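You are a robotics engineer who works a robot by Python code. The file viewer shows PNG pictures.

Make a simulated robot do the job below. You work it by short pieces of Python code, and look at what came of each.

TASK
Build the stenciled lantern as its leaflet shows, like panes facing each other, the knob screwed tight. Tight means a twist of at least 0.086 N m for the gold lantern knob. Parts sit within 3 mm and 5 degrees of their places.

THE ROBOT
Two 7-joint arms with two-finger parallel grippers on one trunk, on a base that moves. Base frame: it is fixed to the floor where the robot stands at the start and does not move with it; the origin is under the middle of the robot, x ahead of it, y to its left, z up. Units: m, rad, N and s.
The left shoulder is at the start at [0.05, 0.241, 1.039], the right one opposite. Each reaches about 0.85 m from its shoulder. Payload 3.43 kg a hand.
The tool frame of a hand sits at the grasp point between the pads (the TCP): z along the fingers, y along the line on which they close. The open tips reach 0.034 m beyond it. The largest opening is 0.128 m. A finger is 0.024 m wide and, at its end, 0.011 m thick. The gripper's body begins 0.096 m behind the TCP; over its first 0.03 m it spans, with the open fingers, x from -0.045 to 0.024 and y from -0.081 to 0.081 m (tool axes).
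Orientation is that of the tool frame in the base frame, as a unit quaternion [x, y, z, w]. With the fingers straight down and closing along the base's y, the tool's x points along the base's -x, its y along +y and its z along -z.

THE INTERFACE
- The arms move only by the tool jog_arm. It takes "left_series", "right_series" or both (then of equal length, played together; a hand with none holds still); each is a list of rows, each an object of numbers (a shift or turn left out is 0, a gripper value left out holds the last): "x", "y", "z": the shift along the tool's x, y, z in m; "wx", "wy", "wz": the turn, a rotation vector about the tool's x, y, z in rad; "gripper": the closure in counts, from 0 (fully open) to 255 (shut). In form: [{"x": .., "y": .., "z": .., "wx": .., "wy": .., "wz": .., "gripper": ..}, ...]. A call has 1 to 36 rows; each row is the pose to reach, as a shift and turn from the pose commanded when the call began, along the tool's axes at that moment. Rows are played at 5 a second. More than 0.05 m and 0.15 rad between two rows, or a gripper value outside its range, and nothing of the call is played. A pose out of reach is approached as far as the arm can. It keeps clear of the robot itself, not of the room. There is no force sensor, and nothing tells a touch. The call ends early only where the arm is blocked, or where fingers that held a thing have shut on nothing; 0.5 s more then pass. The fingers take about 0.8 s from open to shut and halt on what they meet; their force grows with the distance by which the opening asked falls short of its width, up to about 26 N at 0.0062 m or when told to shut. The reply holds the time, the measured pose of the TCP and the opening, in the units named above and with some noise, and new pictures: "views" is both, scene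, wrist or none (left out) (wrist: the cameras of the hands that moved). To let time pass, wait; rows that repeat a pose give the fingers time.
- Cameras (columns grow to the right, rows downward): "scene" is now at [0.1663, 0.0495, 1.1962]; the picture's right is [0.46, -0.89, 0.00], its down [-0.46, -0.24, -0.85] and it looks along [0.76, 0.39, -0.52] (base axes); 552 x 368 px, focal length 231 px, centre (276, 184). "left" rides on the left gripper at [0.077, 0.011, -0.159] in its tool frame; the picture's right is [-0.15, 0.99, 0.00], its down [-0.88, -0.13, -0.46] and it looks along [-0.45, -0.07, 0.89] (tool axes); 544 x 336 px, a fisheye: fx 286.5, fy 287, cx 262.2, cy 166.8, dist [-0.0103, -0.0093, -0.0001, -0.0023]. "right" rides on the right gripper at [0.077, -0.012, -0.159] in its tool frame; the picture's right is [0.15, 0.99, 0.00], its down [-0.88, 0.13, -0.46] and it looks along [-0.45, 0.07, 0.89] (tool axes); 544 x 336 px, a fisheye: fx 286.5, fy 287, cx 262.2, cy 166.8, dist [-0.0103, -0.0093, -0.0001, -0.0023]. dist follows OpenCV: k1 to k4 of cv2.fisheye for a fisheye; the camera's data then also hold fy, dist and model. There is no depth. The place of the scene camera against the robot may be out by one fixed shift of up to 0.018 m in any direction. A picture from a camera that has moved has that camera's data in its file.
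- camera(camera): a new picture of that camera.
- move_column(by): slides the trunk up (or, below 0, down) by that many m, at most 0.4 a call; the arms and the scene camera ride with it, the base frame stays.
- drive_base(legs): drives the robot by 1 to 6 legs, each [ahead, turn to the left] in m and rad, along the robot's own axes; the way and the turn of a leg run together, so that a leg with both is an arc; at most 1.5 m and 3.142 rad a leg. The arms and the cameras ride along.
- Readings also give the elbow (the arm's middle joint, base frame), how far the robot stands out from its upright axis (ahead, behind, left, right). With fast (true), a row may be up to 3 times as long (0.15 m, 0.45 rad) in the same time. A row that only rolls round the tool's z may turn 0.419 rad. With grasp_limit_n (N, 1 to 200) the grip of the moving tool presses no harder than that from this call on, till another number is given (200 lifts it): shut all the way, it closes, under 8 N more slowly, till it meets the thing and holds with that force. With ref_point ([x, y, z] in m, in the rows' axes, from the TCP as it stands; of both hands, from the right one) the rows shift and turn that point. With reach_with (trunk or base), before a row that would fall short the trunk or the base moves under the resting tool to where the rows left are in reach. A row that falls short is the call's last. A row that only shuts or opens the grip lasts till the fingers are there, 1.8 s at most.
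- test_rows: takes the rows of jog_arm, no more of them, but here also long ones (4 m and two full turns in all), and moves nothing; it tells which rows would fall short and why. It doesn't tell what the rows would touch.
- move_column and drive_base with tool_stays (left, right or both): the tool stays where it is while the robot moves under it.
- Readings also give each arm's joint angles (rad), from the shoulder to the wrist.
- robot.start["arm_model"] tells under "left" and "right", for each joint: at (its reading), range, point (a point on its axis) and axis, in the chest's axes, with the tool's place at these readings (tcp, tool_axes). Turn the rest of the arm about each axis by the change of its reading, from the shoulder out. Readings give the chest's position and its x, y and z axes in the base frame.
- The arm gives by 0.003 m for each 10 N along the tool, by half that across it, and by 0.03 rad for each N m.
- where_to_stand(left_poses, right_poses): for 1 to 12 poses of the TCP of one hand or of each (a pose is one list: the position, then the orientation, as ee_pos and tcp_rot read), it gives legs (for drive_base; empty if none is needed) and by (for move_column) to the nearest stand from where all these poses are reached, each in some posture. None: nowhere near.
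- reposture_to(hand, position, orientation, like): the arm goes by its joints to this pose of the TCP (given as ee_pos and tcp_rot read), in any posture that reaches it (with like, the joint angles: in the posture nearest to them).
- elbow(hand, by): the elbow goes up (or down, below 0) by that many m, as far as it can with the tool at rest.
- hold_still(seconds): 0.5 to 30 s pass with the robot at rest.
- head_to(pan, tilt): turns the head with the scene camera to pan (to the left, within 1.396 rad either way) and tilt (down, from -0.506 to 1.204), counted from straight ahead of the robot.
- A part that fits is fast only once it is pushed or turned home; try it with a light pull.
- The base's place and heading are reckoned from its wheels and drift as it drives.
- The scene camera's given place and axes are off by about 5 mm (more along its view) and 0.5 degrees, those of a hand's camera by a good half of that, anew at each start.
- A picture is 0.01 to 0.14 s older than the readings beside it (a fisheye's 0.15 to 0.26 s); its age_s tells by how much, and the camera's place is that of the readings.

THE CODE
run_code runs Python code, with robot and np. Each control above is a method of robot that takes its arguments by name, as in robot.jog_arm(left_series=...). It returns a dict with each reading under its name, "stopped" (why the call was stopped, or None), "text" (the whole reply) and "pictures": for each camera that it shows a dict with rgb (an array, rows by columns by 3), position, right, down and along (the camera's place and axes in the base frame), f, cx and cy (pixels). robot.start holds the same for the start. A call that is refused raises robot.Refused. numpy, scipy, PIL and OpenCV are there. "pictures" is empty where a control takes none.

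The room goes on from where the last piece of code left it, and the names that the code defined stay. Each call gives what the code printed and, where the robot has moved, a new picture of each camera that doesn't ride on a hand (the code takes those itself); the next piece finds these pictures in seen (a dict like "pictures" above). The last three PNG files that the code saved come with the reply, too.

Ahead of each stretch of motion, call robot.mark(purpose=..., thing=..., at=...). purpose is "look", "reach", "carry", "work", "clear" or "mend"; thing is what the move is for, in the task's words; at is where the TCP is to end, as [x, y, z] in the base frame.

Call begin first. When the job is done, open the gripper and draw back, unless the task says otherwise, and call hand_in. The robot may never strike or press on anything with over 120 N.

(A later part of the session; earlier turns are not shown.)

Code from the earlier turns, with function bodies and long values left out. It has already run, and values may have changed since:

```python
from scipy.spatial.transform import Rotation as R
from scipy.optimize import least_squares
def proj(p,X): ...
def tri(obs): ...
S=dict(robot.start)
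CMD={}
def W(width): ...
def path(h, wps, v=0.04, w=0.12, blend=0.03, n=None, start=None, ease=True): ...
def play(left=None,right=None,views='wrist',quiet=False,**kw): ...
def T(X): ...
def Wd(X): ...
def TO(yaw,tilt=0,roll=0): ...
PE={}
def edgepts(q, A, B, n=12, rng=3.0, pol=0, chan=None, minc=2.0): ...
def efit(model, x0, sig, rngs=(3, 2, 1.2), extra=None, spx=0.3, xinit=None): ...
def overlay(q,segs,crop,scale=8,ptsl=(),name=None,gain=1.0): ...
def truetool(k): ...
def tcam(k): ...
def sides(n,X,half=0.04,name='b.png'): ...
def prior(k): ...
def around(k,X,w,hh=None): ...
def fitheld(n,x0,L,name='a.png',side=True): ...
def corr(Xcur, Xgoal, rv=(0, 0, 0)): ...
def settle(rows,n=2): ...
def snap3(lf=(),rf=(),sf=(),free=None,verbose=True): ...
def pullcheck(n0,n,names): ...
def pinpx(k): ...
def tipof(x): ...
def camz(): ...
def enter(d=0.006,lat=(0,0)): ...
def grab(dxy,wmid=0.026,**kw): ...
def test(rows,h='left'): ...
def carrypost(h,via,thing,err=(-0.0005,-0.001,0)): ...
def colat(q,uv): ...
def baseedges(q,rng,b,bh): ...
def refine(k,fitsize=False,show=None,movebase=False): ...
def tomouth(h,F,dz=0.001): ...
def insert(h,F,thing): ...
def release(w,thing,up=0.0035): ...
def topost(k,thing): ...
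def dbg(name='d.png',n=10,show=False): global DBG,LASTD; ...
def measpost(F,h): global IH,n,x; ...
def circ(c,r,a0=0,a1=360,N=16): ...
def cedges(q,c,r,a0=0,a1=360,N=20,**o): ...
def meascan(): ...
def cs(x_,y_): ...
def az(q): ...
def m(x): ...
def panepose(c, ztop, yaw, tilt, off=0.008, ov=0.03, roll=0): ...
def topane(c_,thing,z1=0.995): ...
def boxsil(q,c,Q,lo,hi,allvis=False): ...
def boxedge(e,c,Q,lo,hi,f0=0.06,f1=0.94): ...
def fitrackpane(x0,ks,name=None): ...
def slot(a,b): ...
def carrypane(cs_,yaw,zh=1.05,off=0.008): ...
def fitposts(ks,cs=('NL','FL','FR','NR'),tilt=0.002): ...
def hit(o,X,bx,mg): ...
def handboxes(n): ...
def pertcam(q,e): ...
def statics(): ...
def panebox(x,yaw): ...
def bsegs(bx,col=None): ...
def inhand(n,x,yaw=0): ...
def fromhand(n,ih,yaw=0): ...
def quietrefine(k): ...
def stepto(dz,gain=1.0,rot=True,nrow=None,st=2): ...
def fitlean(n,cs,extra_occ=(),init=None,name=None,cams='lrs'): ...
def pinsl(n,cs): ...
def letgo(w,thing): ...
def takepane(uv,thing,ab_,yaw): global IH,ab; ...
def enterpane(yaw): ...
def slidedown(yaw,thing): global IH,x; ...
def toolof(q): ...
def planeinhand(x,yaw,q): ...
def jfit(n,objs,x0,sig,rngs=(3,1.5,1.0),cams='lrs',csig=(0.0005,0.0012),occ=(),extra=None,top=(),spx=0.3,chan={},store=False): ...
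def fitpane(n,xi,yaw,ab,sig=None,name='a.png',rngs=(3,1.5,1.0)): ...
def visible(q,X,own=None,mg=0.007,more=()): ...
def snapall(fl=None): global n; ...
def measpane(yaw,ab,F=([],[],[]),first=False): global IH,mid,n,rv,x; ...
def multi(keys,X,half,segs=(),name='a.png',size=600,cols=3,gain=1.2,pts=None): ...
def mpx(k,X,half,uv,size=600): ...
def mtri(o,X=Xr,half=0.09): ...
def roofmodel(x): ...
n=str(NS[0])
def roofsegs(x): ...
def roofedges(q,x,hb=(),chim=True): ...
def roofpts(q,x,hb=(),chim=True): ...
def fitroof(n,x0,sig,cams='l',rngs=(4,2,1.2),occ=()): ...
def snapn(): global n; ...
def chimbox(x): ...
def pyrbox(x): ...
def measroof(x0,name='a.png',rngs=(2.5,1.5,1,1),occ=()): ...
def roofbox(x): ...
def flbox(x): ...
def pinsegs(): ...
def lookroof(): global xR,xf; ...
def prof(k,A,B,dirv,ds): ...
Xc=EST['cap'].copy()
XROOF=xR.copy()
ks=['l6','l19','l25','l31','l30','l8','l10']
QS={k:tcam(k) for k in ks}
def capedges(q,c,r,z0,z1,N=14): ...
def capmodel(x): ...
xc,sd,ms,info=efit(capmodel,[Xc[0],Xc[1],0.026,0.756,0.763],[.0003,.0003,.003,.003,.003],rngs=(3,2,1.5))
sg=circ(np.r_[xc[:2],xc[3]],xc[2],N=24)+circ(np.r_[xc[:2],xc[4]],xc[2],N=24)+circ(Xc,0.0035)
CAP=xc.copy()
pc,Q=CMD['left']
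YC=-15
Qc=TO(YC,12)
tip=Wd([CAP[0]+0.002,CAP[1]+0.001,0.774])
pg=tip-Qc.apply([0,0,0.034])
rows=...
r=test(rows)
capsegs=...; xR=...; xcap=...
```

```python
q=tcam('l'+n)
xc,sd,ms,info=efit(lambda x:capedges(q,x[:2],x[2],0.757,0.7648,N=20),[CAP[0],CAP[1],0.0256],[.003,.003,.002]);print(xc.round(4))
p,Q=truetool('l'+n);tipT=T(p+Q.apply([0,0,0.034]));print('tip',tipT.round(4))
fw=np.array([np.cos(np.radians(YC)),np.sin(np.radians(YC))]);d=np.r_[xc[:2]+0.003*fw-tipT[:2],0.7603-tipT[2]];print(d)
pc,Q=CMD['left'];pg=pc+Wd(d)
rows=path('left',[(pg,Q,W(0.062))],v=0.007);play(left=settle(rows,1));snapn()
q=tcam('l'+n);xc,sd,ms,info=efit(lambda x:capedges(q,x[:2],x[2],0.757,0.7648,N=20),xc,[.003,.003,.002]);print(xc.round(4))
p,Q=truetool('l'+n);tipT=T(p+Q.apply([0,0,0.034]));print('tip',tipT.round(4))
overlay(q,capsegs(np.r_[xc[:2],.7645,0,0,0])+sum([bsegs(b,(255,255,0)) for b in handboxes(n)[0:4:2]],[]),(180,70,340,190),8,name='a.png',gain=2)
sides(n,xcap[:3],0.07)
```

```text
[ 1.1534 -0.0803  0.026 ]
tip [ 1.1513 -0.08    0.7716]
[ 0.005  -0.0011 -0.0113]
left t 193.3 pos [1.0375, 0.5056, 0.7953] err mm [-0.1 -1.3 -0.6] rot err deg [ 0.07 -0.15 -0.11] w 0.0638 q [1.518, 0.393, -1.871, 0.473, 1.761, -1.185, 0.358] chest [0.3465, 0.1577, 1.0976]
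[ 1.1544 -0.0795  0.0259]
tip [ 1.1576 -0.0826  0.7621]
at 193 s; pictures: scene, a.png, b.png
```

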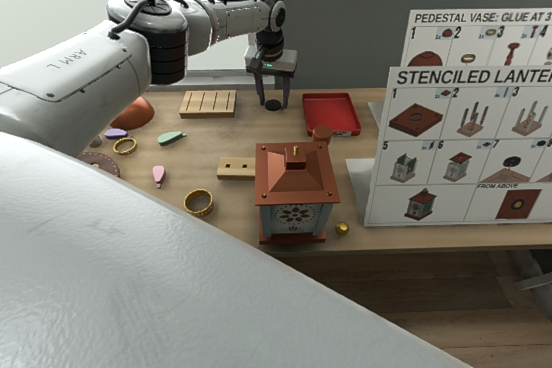

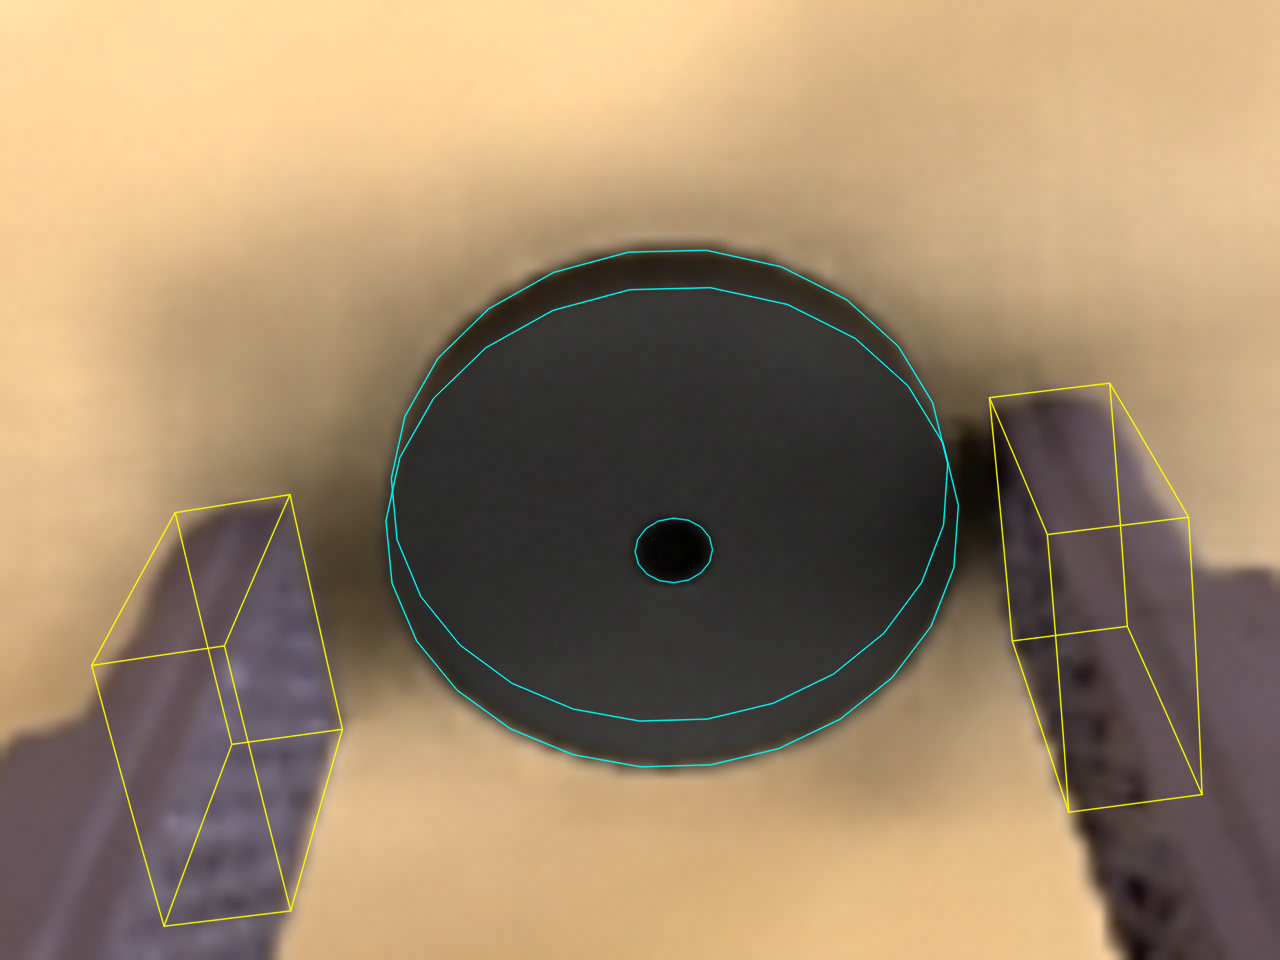

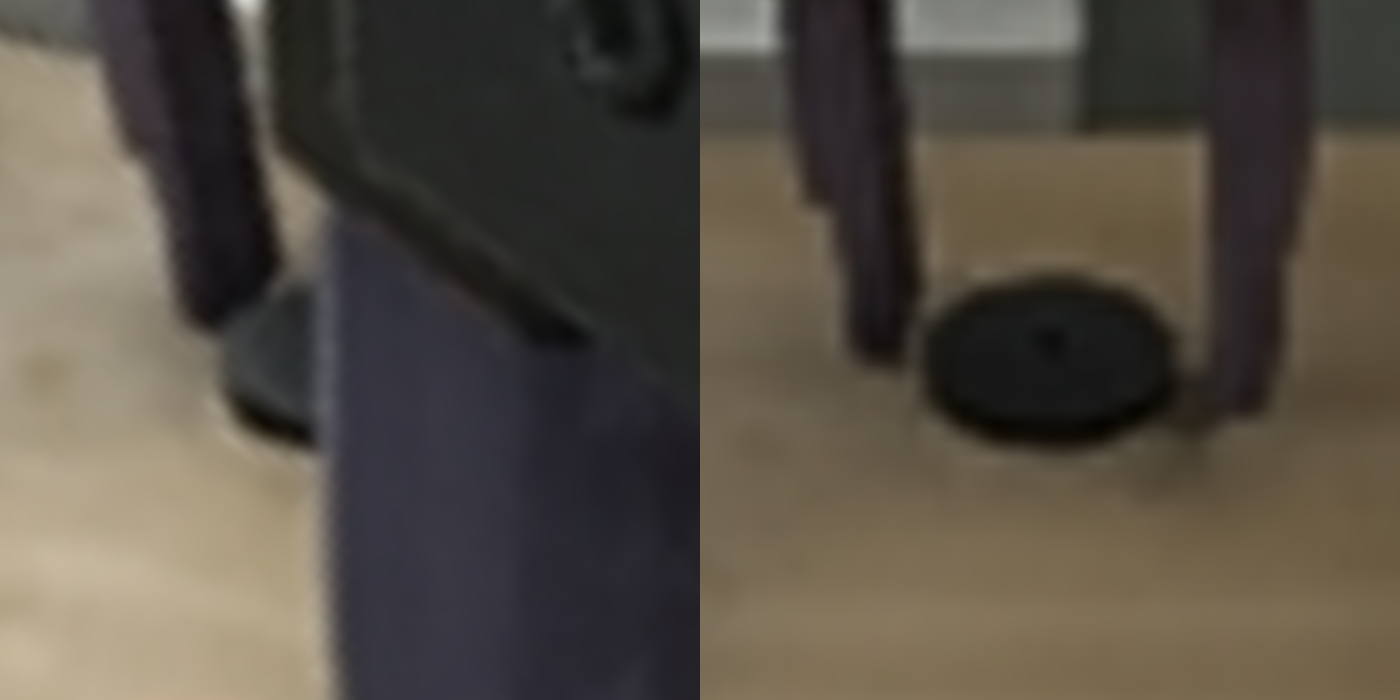

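```python
pc,Q=CMD['left'];pg=pc+Wd([0.0003,0.0014,-0.0028])
play(left=[(pg,Q,None),(pg,Q,None),(pg,Q,255)]);snapn()
def fitcap(n,x0,sig,rngs=(3,2,1.2),r=0.026):
    q=tcam('l'+n);hb=handboxes(n);Q=R.from_rotvec(x0[3:6]);d=Q.inv().apply(q['position']-x0[:3]);a0=np.arctan2(d[1],d[0]);L=[]
    for a in a0+np.radians(np.arange(0,360,7.5)):
        c_=np.cos(a-a0)
        if abs(c_)<0.45: continue
        A=np.array([r*np.cos(a),r*np.sin(a),-0.0075 if c_>0 else 0]);L.append((A,A+1e-3*np.array([-np.sin(a),np.cos(a),0])))
    for a in np.radians(np.arange(0,360,30)):
        A=np.array([.0034*np.cos(a),.0034*np.sin(a),0.0012]);L.append((A,A+1e-3*np.array([-np.sin(a),np.cos(a),0])))
    def model(x):
        Q=R.from_rotvec(x[3:6]).as_matrix();return [(q,x[:3]+Q@A,x[:3]+Q@B,dict(n=1)) for A,B in L]
    x,sd,ms,info=efit(model,x0,sig,rngs);return x,sd,np.vstack([m[1] for m in ms])
xk,sd,pts=fitcap(n,np.r_[xc[:2],.7645,0,0,0],[.003,.003,.001,.01,.02,1e-5]);print(xk.round(4),sd.round(4))
p,Q=truetool('l'+n);tipT=T(p+Q.apply([0,0,0.034]));print('tip',tipT.round(4));IH=inhand(n,xk,0);print(IH[0])
overlay(tcam('l'+n),capsegs(xk),(180,70,340,190),8,[pts],name='a.png',gain=2);NCAP=n
```

```text
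left t 194.8 pos [1.0375, 0.5063, 0.7959] err mm [ 0.3 -2.   2.8] rot err deg [ 0.06 -0.15  0.  ] w 0.0506 q [1.515, 0.389, -1.866, 0.461, 1.761, -1.187, 0.351] chest [0.3463, 0.1575, 1.0976]
[ 1.1532 -0.081   0.7647 -0.0016  0.0092  0.    ] [0.0003 0.0001 0.0005 0.0067 0.0085 0.    ]
tip [ 1.1579 -0.0821  0.7619]
[ 0.0041 -0.0002  0.0303]
at 195 s; pictures: scene, a.png
```

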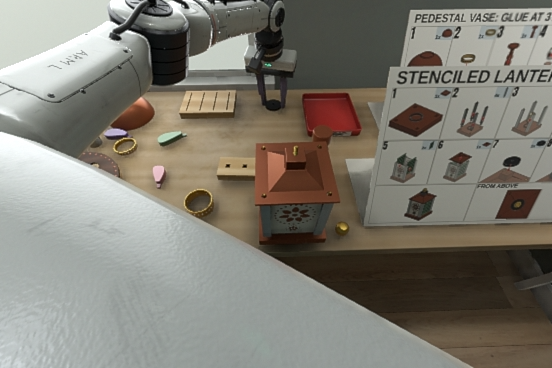

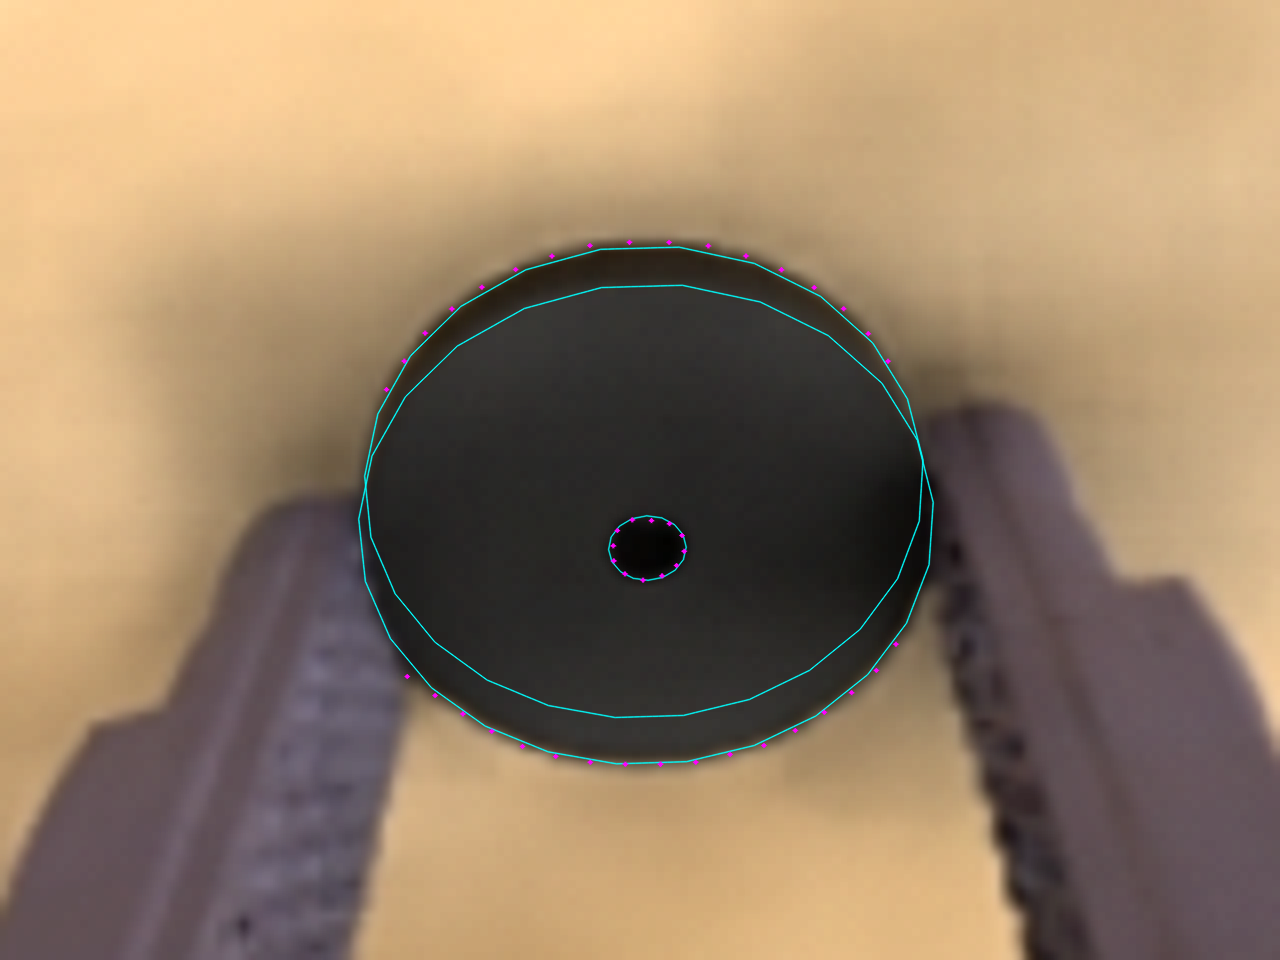

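```python
XROOF=xR.copy();STUD=XROOF[:3]+[0,0,0.053]
pc,Q=CMD['left'];Qc=Q
ph=Wd(STUD+[0.002,0.0025,0.0075+0.009])-Qc.apply(IH[0])
r1=path('left',[(pc+[0,0,0.025],Q),(Wd([1.08,-0.085,0.91]),Q),(Wd([0.90,-0.097,1.035]),Q),(ph+Wd([0.03,0,0.02]),Q),(ph,Q)],v=0.03,blend=0.022)
rows=[(pc+[0,0,0.003],Q,None)]+r1
for r_ in rows: print(T(r_[0]).round(3),end=' ')
r=test(rows)
if 'every row' in r['text']:
    robot.mark(purpose='carry',thing='black cap',at=(ph-[0,0,0.025]).tolist());play(left=settle(rows,2));snapn()
    x0=fromhand(n,IH,0);xk,sd,pts=fitcap(n,x0,[.001,.001,.001,.01,.03,1e-5]);print('slip',((xk-x0)*1e3).round(1));print('cap underside - stud',((xk[:3]-[0,0,.0075]-STUD)*1e3).round(1),np.degrees(xk[3:]).round(1))
    overlay(tcam('l'+n),capsegs(xk)+roofsegs(XROOF),(120,0,400,220),5,[pts],name='a.png',gain=1.3);sides(n,STUD-[0,0,.02],0.08)
```

```text
[ 1.152 -0.079  0.796] [ 1.152 -0.079  0.801] [ 1.147 -0.079  0.821] [ 1.131 -0.081  0.845] [ 1.112 -0.082  0.869] [ 1.094 -0.084  0.892] [ 1.073 -0.085  0.914] [ 1.049 -0.087  0.931] [ 1.025 -0.089  0.948] [ 1.    -0.09   0.965] [ 0.976 -0.092  0.982] [ 0.951 -0.094  0.999] [ 0.927 -0.095  1.017] [ 0.901 -0.097  1.031] [ 0.873 -0.098  1.035] [ 0.843 -0.1    1.035] [ 0.813 -0.102  1.035] [ 0.785 -0.103  1.029] [ 0.766 -0.103  1.019] [ 0.759 -0.103  1.015] TEST every row is in reach
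left t 199.3 pos [0.7084, 0.2897, 1.0136] err mm [-0.7 -1.1 -0.9] rot err deg [0.02 0.07 0.12] w 0.0506 q [2.29, 0.658, -1.798, 2.157, 1.957, -1.492, 1.696] chest [0.3468, 0.1578, 1.0973]
slip [  0.   -0.1  -0.3  -3.2 -13.1   0. ]
cap underside - stud [1.2 1.8 8. ] [-0.2 -0.1  0. ]
at 199 s; pictures: scene, a.png, b.png
```

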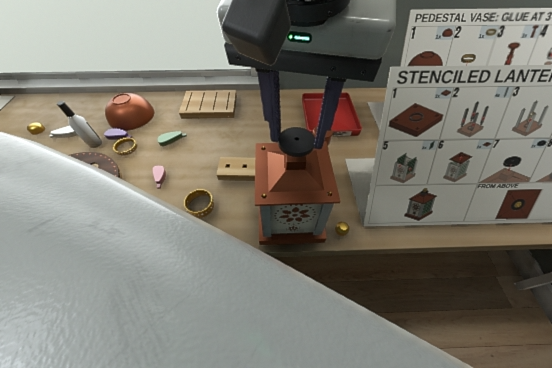

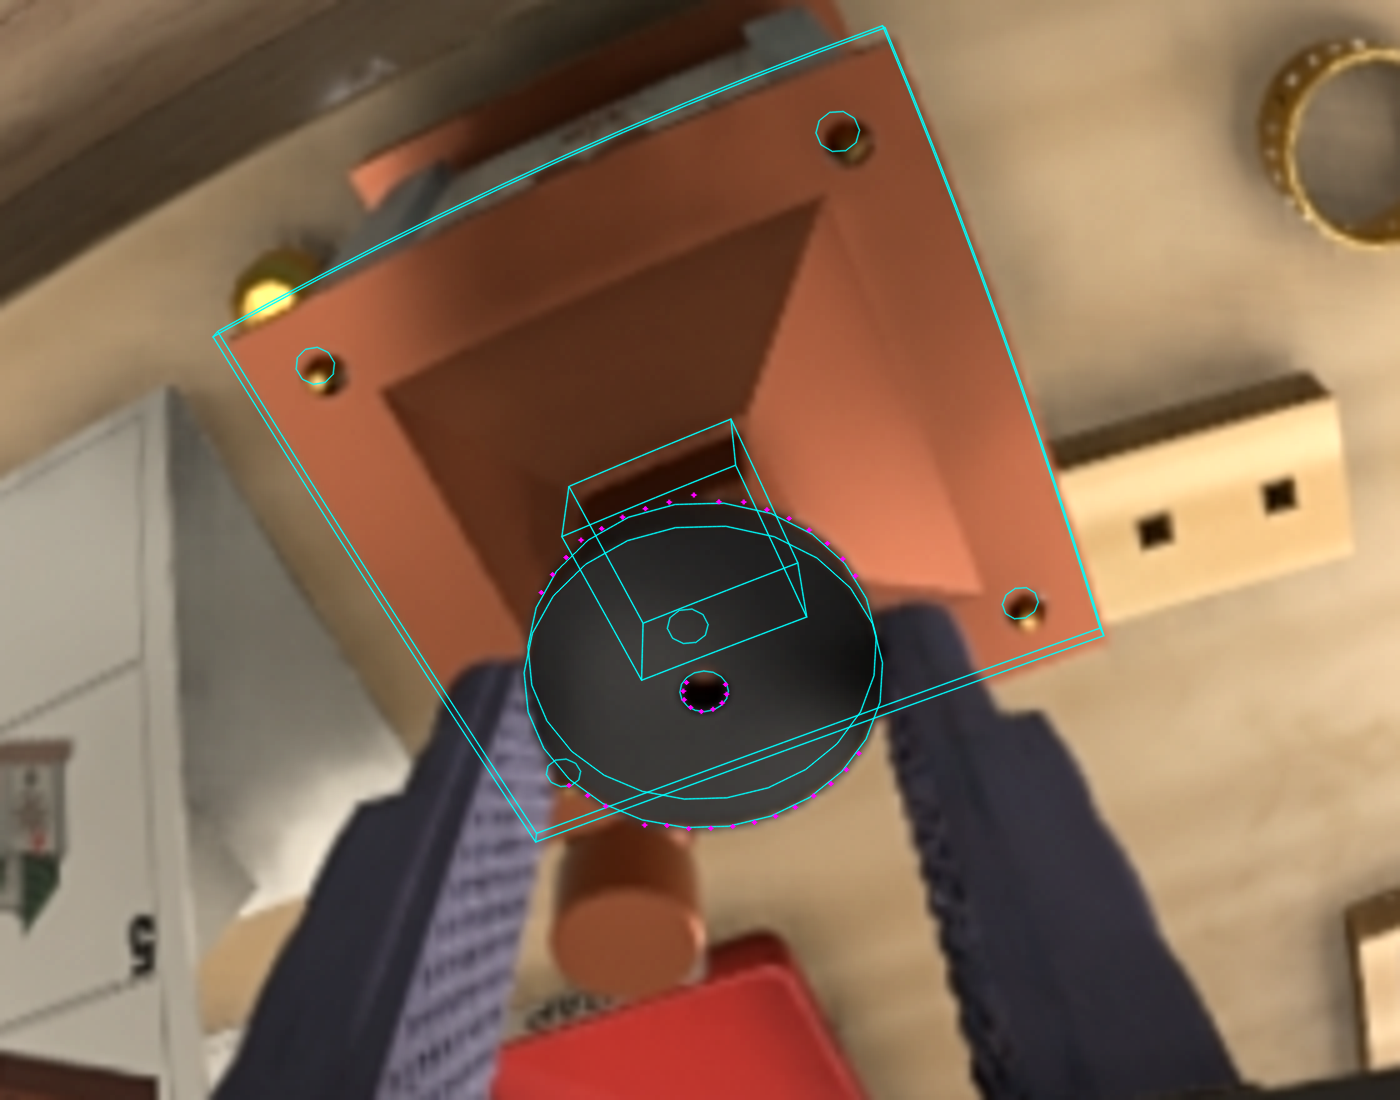

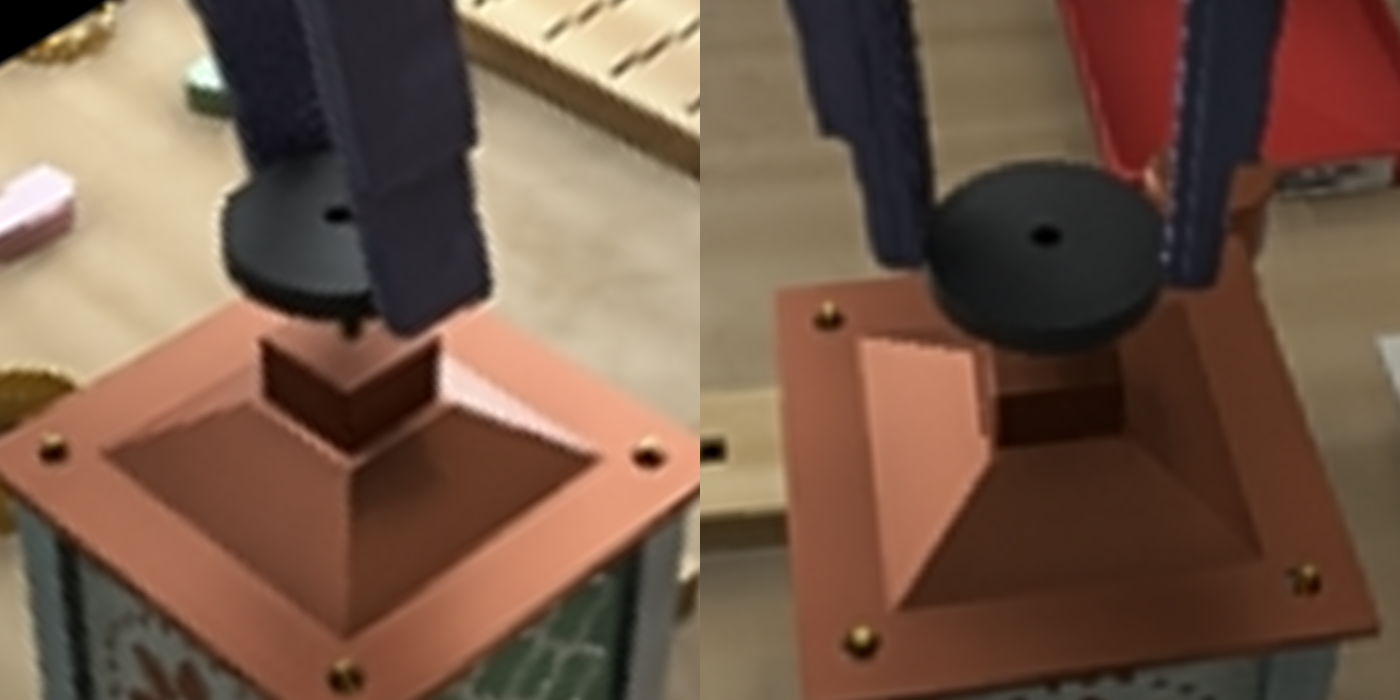

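```python
def occl(q,X,boxes,mg=0.002):
    ok=np.ones(len(X),bool)
    for b in boxes:
        h_,tn=hit(q['position'],X,b,mg);ok&=~(h_&(tn<1))
    return ok
def cylhit(q,X,c,r,z0,z1):
    ok=np.ones(len(X),bool);o=q['position']
    for z in np.linspace(z0,z1,5):
        f=(z-o[2])/(X[:,2]-o[2]);Y=o+f[:,None]*(X-o);ok&=~((np.linalg.norm(Y[:,:2]-c[:2],axis=1)<r)&(f<1))
    return ok
def rooffeat(q,x,c):
    c0=np.array(x[:3]);Q=R.from_rotvec(x[3:6]);cl=Q.inv().apply(q['position']-c0);A=[];Tn=[];Wt=[]
    for ax in(0,1):
        for sg in(-1,1):
            f=(lambda u,v,z:[sg*u,v,z]) if ax==0 else (lambda u,v,z:[v,sg*u,z]);t_=[0,1,0] if ax==0 else [1,0,0]
            for v in np.linspace(-.058,.058,16): A.append(f(.064,v,0));Tn.append(t_);Wt.append(0.4)
            if cl[ax]*sg>0.07:
                for z in(.0176,.0366):
                    for v in np.linspace(-.011,.011,6): A.append(f(.0149,v,z));Tn.append(t_);Wt.append(0.25)
                for v in(-.0149,.0149):
                    if cl[1-ax]*np.sign(v)>0.02 or c=='l': continue
                    for z in np.linspace(.023,.031,3): A.append(f(.0149,v,z));Tn.append([0,0,1]);Wt.append(0.25)
    A=np.array(A,float);X=c0+Q.apply(A);ok=(A[:,2]>0)|occl(q,X,[chimbox(x),pyrbox(x)])
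    return X[ok],Q.apply(np.array(Tn,float))[ok],np.array(Wt)[ok]
def findall(q,X,Tn,rng,**o):
    I=[];UV=[];NR=[]
    for i in range(len(X)):
        fr,uv,nr=edgepts(q,X[i],X[i]+1e-3*Tn[i],n=1,rng=rng,**o)
        if len(fr): I.append(i);UV.append(uv[0]);NR.append(nr[0])
    return np.array(I,int),np.array(UV).reshape(-1,2),np.array(NR).reshape(-1,2)
def regroof(k,xro,boxes,cyls,rngs=(4,2,1.2),sig=(.002,.004)):
    q0=tcam(k);X,Tn,Wt=rooffeat(q0,xro,k[0]);ok=occl(q0,X,boxes,0.004)
    for cy in cyls: ok&=cylhit(q0,X,*cy)
    X,Tn,Wt=X[ok],Tn[ok],Wt[ok];e=np.zeros(6);sg=np.repeat(sig,3)
    for rng in rngs:
        I,UV,NR=findall(pertcam(q0,e),X,Tn,rng)
        e=least_squares(lambda e:np.r_[((proj(pertcam(q0,e),X[I])-UV)*NR).sum(1)/Wt[I],e/sg],e,x_scale=sg,loss='soft_l1').x
    PE[k]=PE.get(k,np.zeros(6))+np.r_[Wd(e[:3]),Wd(e[3:])];return UV,e
def meascap(name='a.png'):
    global xk,HC
    x0=fromhand(n,IH,0);pts={}
    for c in 'lrs':
        x0=fromhand(n,IH,0)
        pts[c+n],e=regroof(c+n,XROOF,handboxes(n),[(x0,0.029,x0[2]-.008,x0[2])],rngs=(4,2,1.2) if c=='l' else (1.5,1))
        print(c,(e*1e3).round(1),end=' ')
    xk,sd,p2=fitcap(n,x0,[.001,.001,.001,.01,.03,1e-5]);print('\nslip',((xk-x0)*1e3).round(1));print('L: cap underside - stud',((xk[:3]-[0,0,.0075]-STUD)*1e3).round(2),np.degrees(xk[3:]).round(1))
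    h0=xk[:3]+[0,0,.0012];ob=[]
    for c in 'lrs':
        q=tcam(c+n);xx,_,_,_=efit(lambda x:cedges(q,np.r_[x[:2],h0[2]],x[2],N=16),np.r_[h0[:2],.0033],[.002,.002,.0005],rngs=(1.5,1.2,1));ob.append((q,*proj(q,np.r_[xx[:2],h0[2]])[0]));print(c,((xx[:2]-STUD[:2])*1e3).round(2),round(xx[2]*1e3,2),end=' | ')
    HC,rs=tri(ob);print('\nhole tri - stud',((HC-[0,0,.0087]-STUD)*1e3).round(2),rs)
    multi([c+n for c in 'lrs'],STUD-[0,0,.015],0.07,capsegs(xk)+roofsegs(XROOF),name=name,pts=pts,gain=1.3)
meascap()
```

```text
l [-2.6 -0.2 -0.5 -3.3 -0.6  2. ] r [ 0.1  0.  -2.6  2.7 -0.8 -0.2] s [-0.  -0.3  0.7  0.1  1.1  0.9] 
slip [  0.   -0.1  -0.3  -3.1 -13.1   0. ]
L: cap underside - stud [-1.13  1.23  7.76] [-0.4 -0.1  0.1]
l [-0.58  1.04] 2.93 | r [-1.86  2.06] 2.66 | s [-0.87  0.79] 2.68 | 
hole tri - stud [-1.93  1.24  8.74] [0.0006, 0.0007, 0.0003]
at 199 s; pictures: a.png
```

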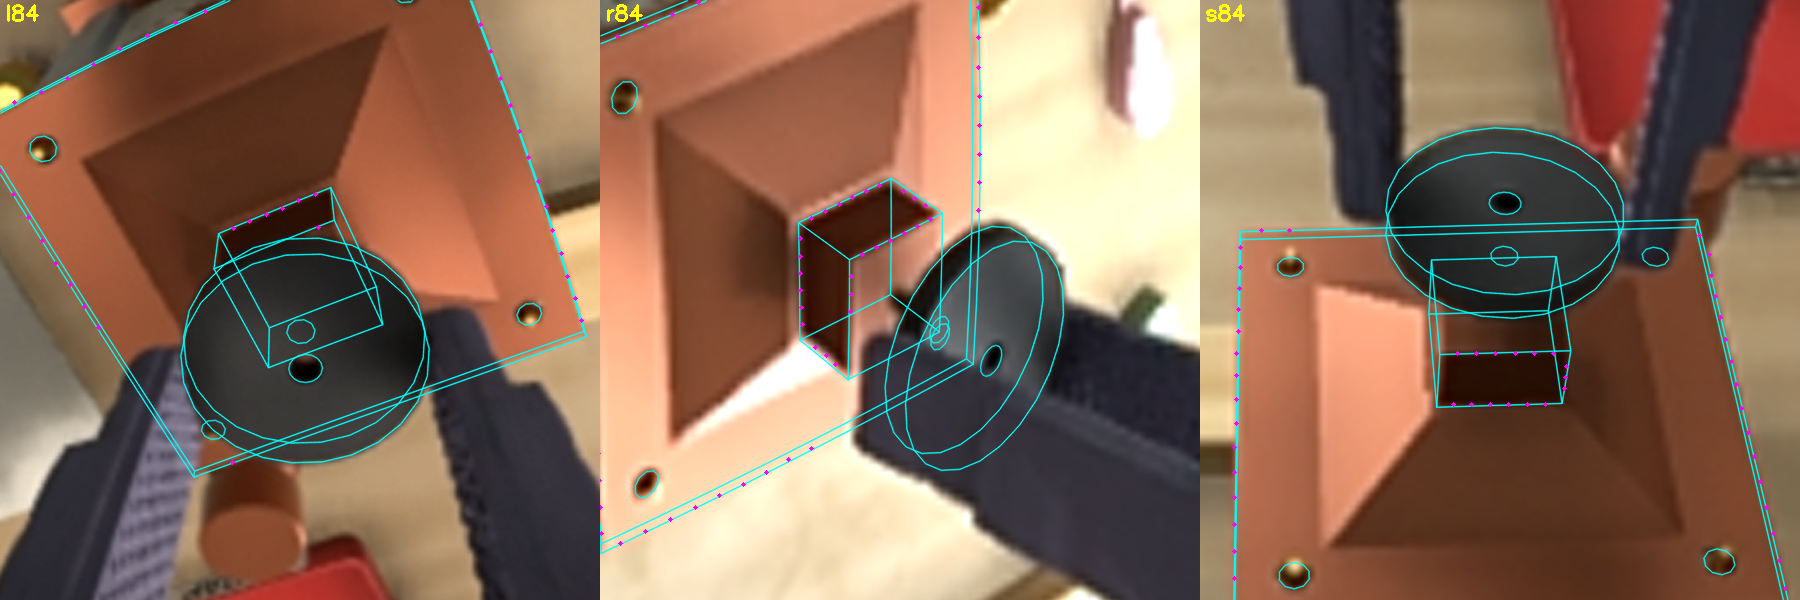

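```python
def capjoint(x0,name=None):
    hb=handboxes(n);qs={c:tcam(c+n) for c in 'lrs'};L={}
    for c,q in qs.items():
        d=q['position']-x0[:3];a0=np.arctan2(d[1],d[0]);a=a0+np.radians(np.arange(0,360,7.5));U=np.c_[np.cos(a),np.sin(a),0*a];Z=np.where(np.cos(a-a0)>0,-0.007,0)
        X=x0[:3]+0.0257*U+np.c_[0*a,0*a,Z];ok=occl(q,X,hb,0.003)&(abs(np.cos(a-a0))>0.1)
        for b in hb: ok&=~hit(q['position'],X,b,0.002)[0]
        L[c]=(U[ok],Z[ok])
    x=np.r_[x0[:3],[0.0257]*3];x00=x.copy();sig=np.r_[[.003]*3,[.0003]*3];XX=lambda x,i,c:x[:3]+x[3+i]*L[c][0]+np.outer(L[c][1],[0,0,1])
    for rng in(2,1.2,1):
        M={c:findall(q,XX(x,i,c),np.cross([0,0,1],L[c][0]),rng,chan=[1,-0.3,-0.3]) for i,(c,q) in enumerate(qs.items())}
        f=lambda x:np.concatenate([((proj(q,XX(x,i,c)[M[c][0]])-M[c][1])*M[c][2]).sum(1)/0.25 for i,(c,q) in enumerate(qs.items())]+[(x-x00)/sig])
        r=least_squares(f,x,x_scale=sig,loss='soft_l1');x=r.x
    sd=np.sqrt(np.diag(np.linalg.pinv(r.jac.T@r.jac)))
    print('joint: underside - stud',((x[:3]-[0,0,.007]-STUD)*1e3).round(2),'r',(x[3:]*1e3).round(2),'sd',(sd[:3]*1e3).round(2))
    if name: multi([c+n for c in 'lrs'],STUD-[0,0,.0],0.045,capsegs(np.r_[x[:3],0,0,0]),name=name,pts={c+n:M[c][1] for c in M},gain=1.6)
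    return x[:3]
xj=capjoint(xk,'a.png')
```

```text
joint: underside - stud [-1.19  1.13  8.28] r [26.07 26.59 26.04] sd [0.13 0.07 0.17]
at 199 s; pictures: a.png
```

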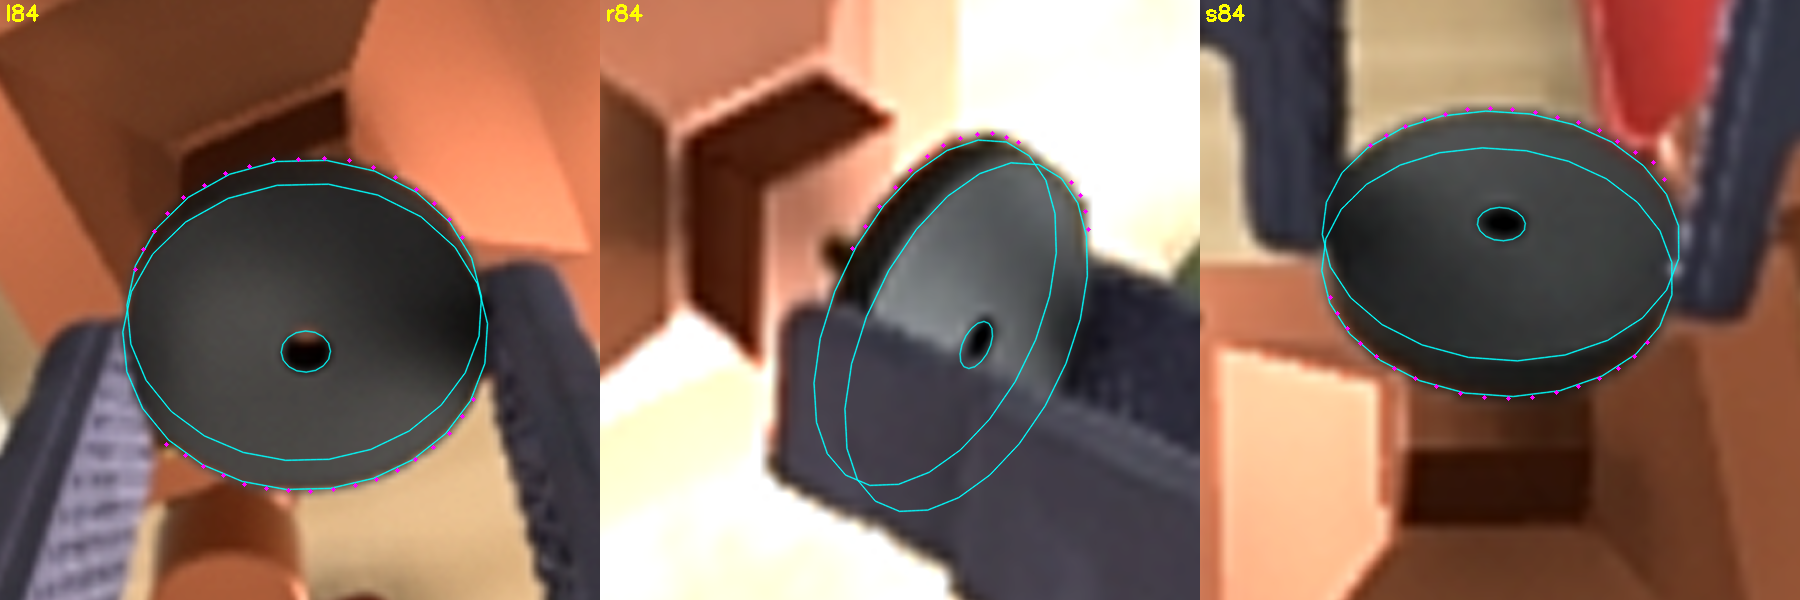

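```python
def capstep(dz,gain=1.0,nrow=None,st=2):
    global xj
    cur=xj-[0,0,.007];g=np.r_[cur[:2]+gain*(STUD[:2]-cur[:2]),STUD[2]+dz]
    play(left=settle(path('left',[corr(cur,g)],v=0.004,n=nrow),st));snapn();meascap('b.png');xj=capjoint(xk,'a.png')
capstep(0.003)
```

```text
left t 200.4 pos [0.7095, 0.2885, 1.0101] err mm [-1.2 -1.9  0.9] rot err deg [ 0.03 -0.04  0.12] w 0.0506 q [2.293, 0.653, -1.82, 2.161, 1.948, -1.473, 1.695] chest [0.347, 0.157, 1.0999]
l [-2.  -0.6 -0.4 -2.1  0.1  0.5] r [-0.1 -0.2 -1.   1.5 -0.9  0.2] s [ 0.1 -0.2  0.1  1.4  0.1 -0.5] 
slip [-0.1 -0.1 -0.  -6.5 -9.   0. ]
L: cap underside - stud [-0.53  0.05  4.14] [-0.6  0.1  0.1]
l [-0.12 -0.02] 2.96 | r [-1.1   0.04] 2.66 | s [ 0.09 -0.28] 2.67 | 
hole tri - stud [-0.65 -0.01  4.47] [0.0003, 0.0006, 0.0003]
joint: underside - stud [-0.37 -0.07  4.3 ] r [26.09 26.24 26.12] sd [0.14 0.08 0.2 ]
at 200 s; pictures: scene, b.png, a.png
```

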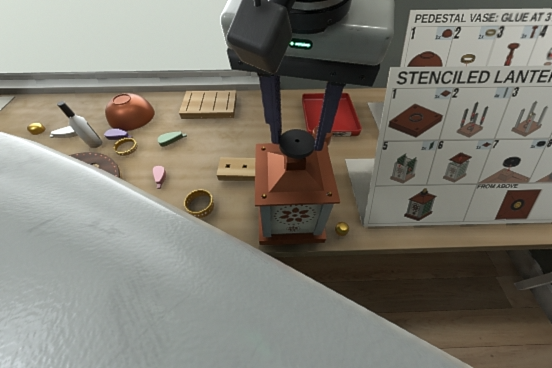

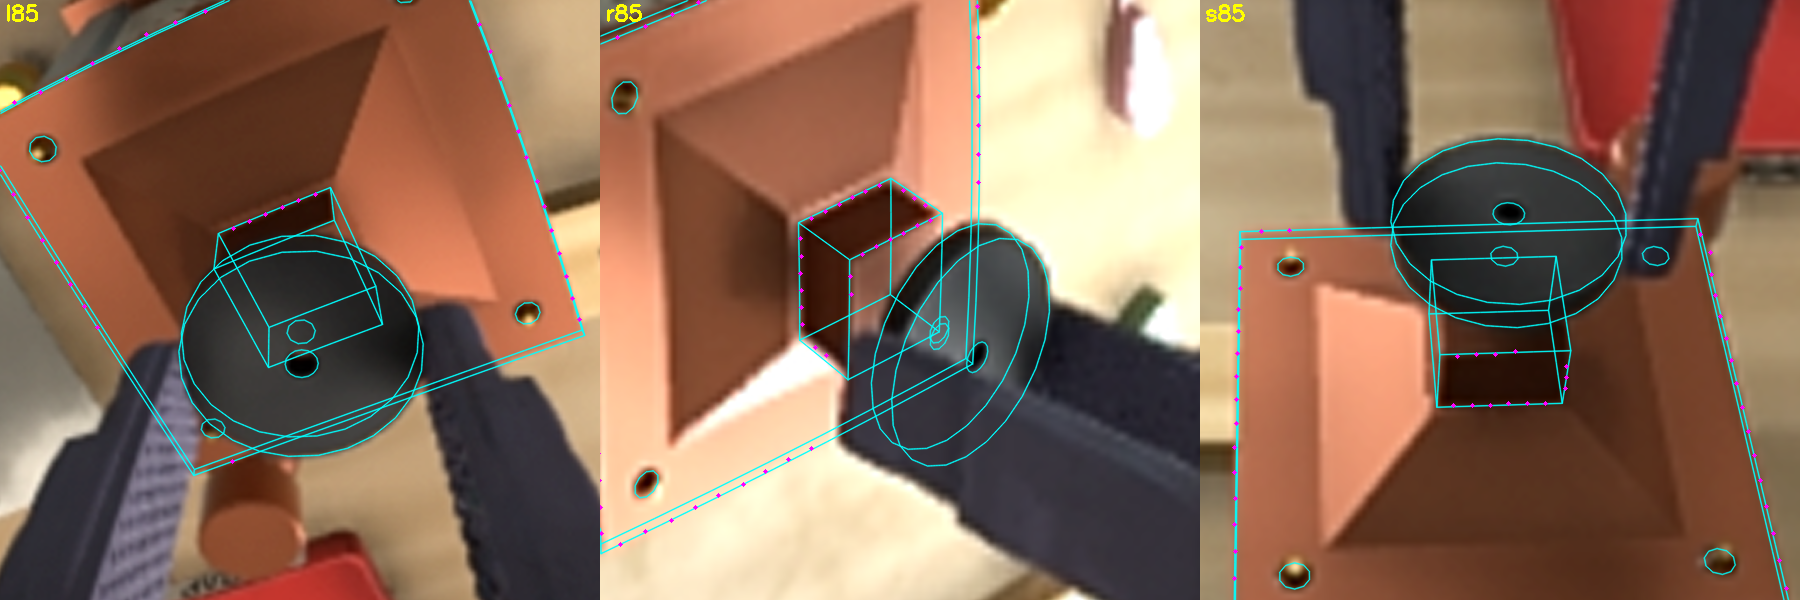

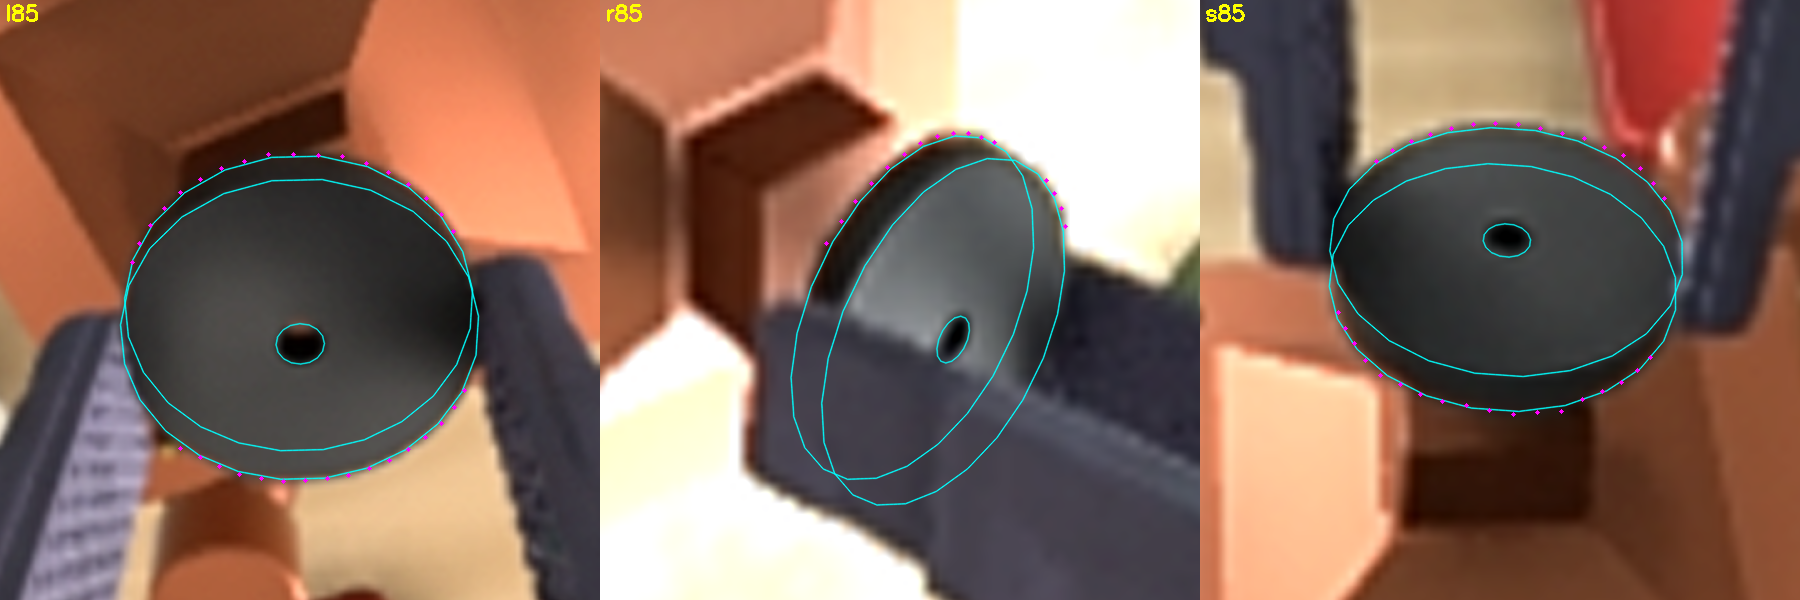

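```python
capstep(-0.003,gain=0.8)
```

```text
left t 201.7 pos [0.7108, 0.2903, 1.0021] err mm [-0.1 -0.3  0.2] rot err deg [ 0.03 -0.04  0.12] w 0.0506 q [2.278, 0.654, -1.831, 2.173, 1.927, -1.457, 1.705] chest [0.347, 0.1571, 1.0999]
l [-1.5  0.1 -0.5 -1.6 -0.4  1.9] r [-0.1 -0.1 -0.5  0.8 -0.9  0.5] s [-0.2 -0.  -0.2  0.1 -0.6 -0.3] 
slip [ -0.   -0.1  -0.4   1.5 -17.2  -0. ]
L: cap underside - stud [ 0.44 -0.37 -4.14] [-0.  -0.5  0.1]
l [ 0.78 -0.38] 3.1 | r [-0.2  -0.13] 2.79 | s [ 0.69 -0.48] 2.58 | 
hole tri - stud [ 0.13 -0.28 -3.77] [0.0004, 0.0005, 0.0002]
joint: underside - stud [ 0.7  -0.46 -4.02] r [26.12 26.43 26.  ] sd [0.14 0.07 0.18]
at 202 s; pictures: scene, b.png, a.png
```

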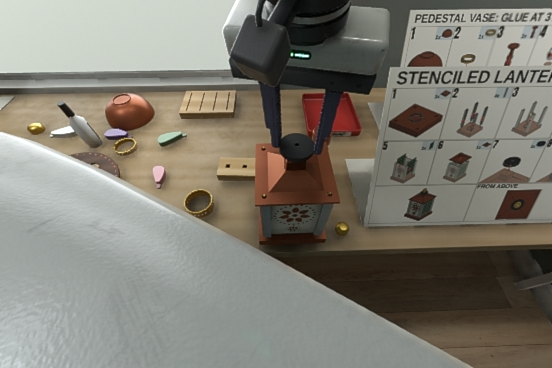

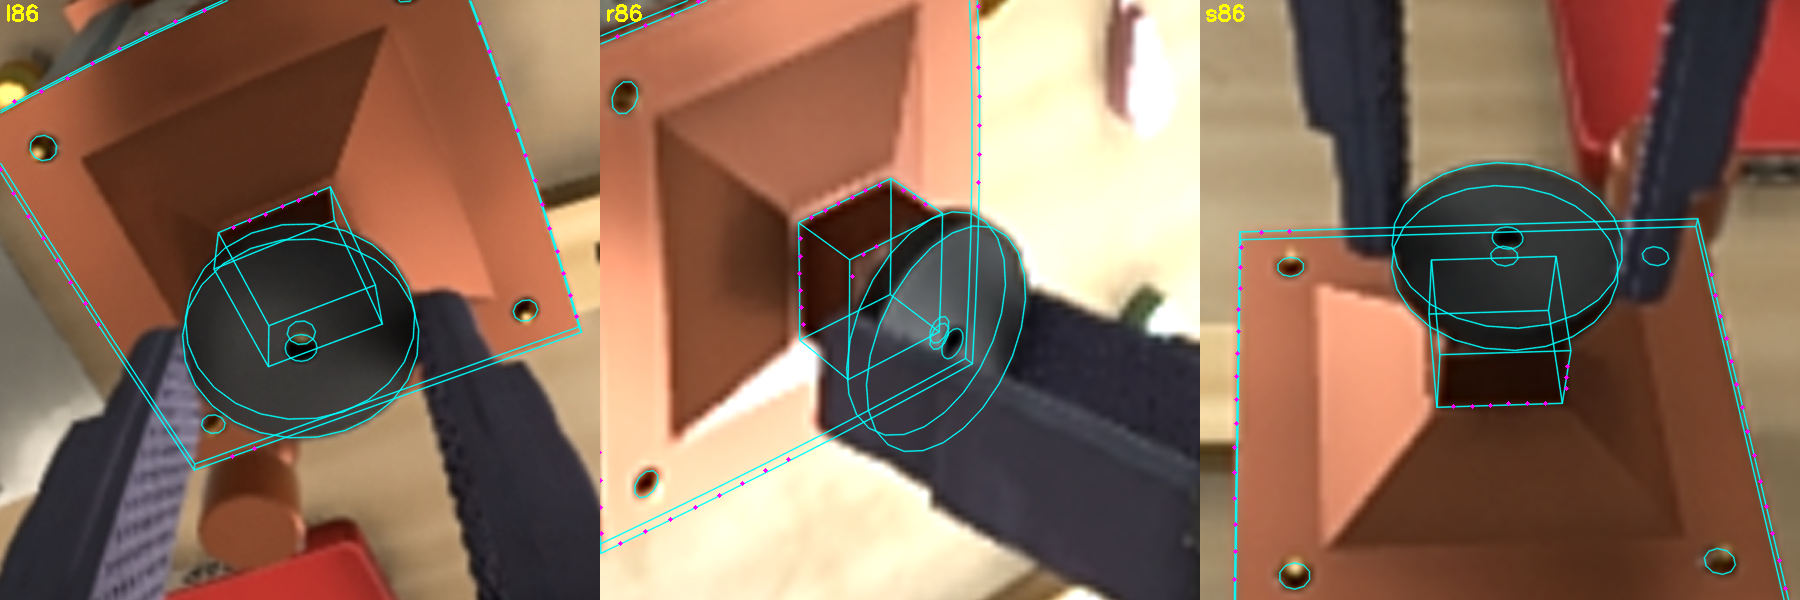

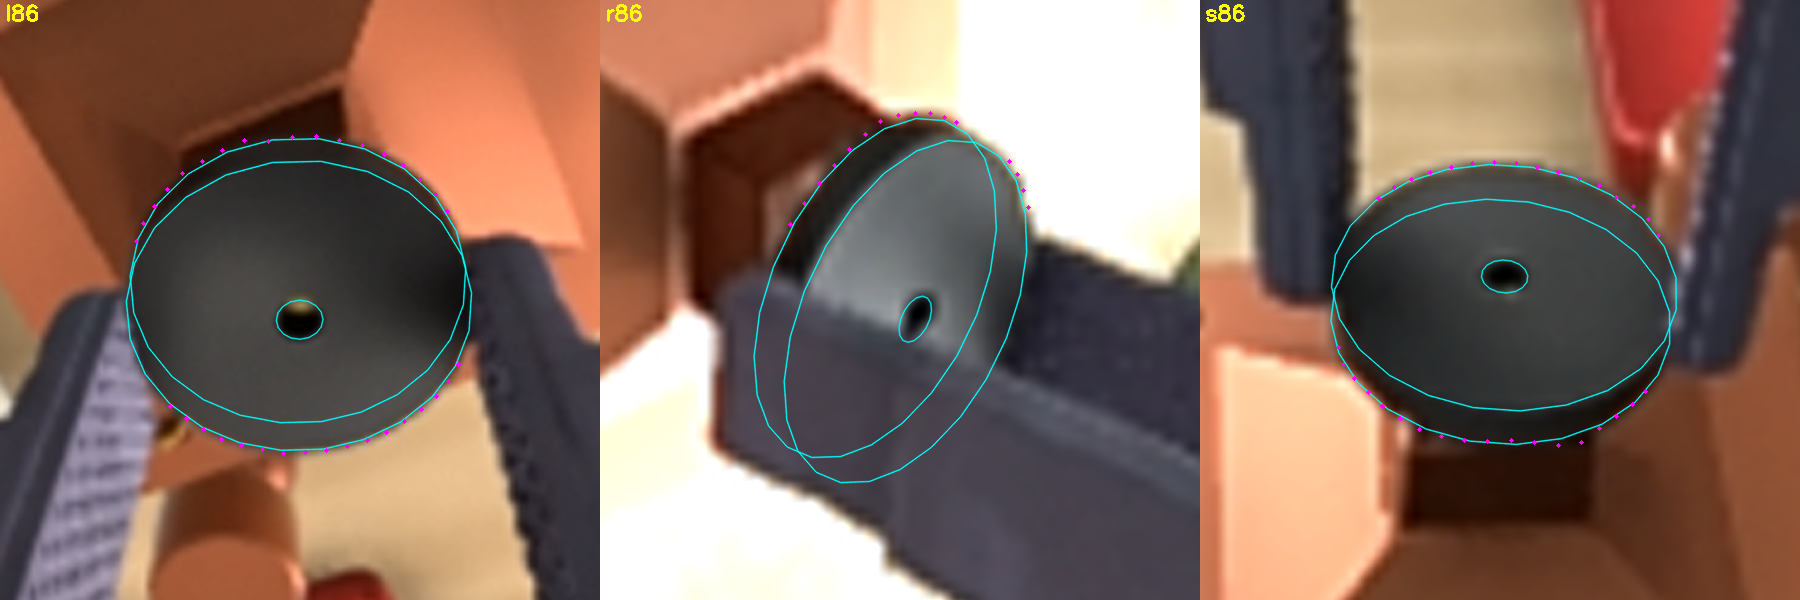

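```python
cur=xj-[0,0,.007];l_=cur[:2]+0.8*(STUD[:2]-cur[:2])
play(left=settle(path('left',[corr(cur,np.r_[l_,STUD[2]-0.007]),corr(cur,np.r_[l_,STUD[2]-0.0175])],v=0.004,blend=0.002),2));snapn();meascap('b.png');xj=capjoint(xk,'a.png')
```

```text
left t 203.4 pos [0.7101, 0.2906, 0.9891] err mm [-0.1 -0.   0.7] rot err deg [-0.04 -0.28 -0.01] w 0.0506 q [2.257, 0.658, -1.845, 2.196, 1.892, -1.436, 1.724] chest [0.3467, 0.157, 1.1]
l [-1.3 -1.4 -0.4 -0.4  1.8  0.4] r [ 0.1  0.2  0.1 -0.2 -0.5  0.2] s [-0.2 -0.3 -0.1  1.  -0.7  1.2] 
slip [-0.3  0.1  0.6 -1.7  5.5  0. ]
L: cap underside - stud [  0.35   0.53 -15.61] [-0.3  0.9  0. ]
l [0.94 0.63] 2.82 | r [-0.38  2.07] 4.1 | s [1.25 0.11] 3.8 | 
hole tri - stud [ -0.76   0.82 -13.95] [0.0006, 0.0008, 0.0005]
joint: underside - stud [  0.74   0.28 -16.15] r [26.11 26.5  25.93] sd [0.14 0.07 0.21]
at 203 s; pictures: scene, b.png, a.png
```

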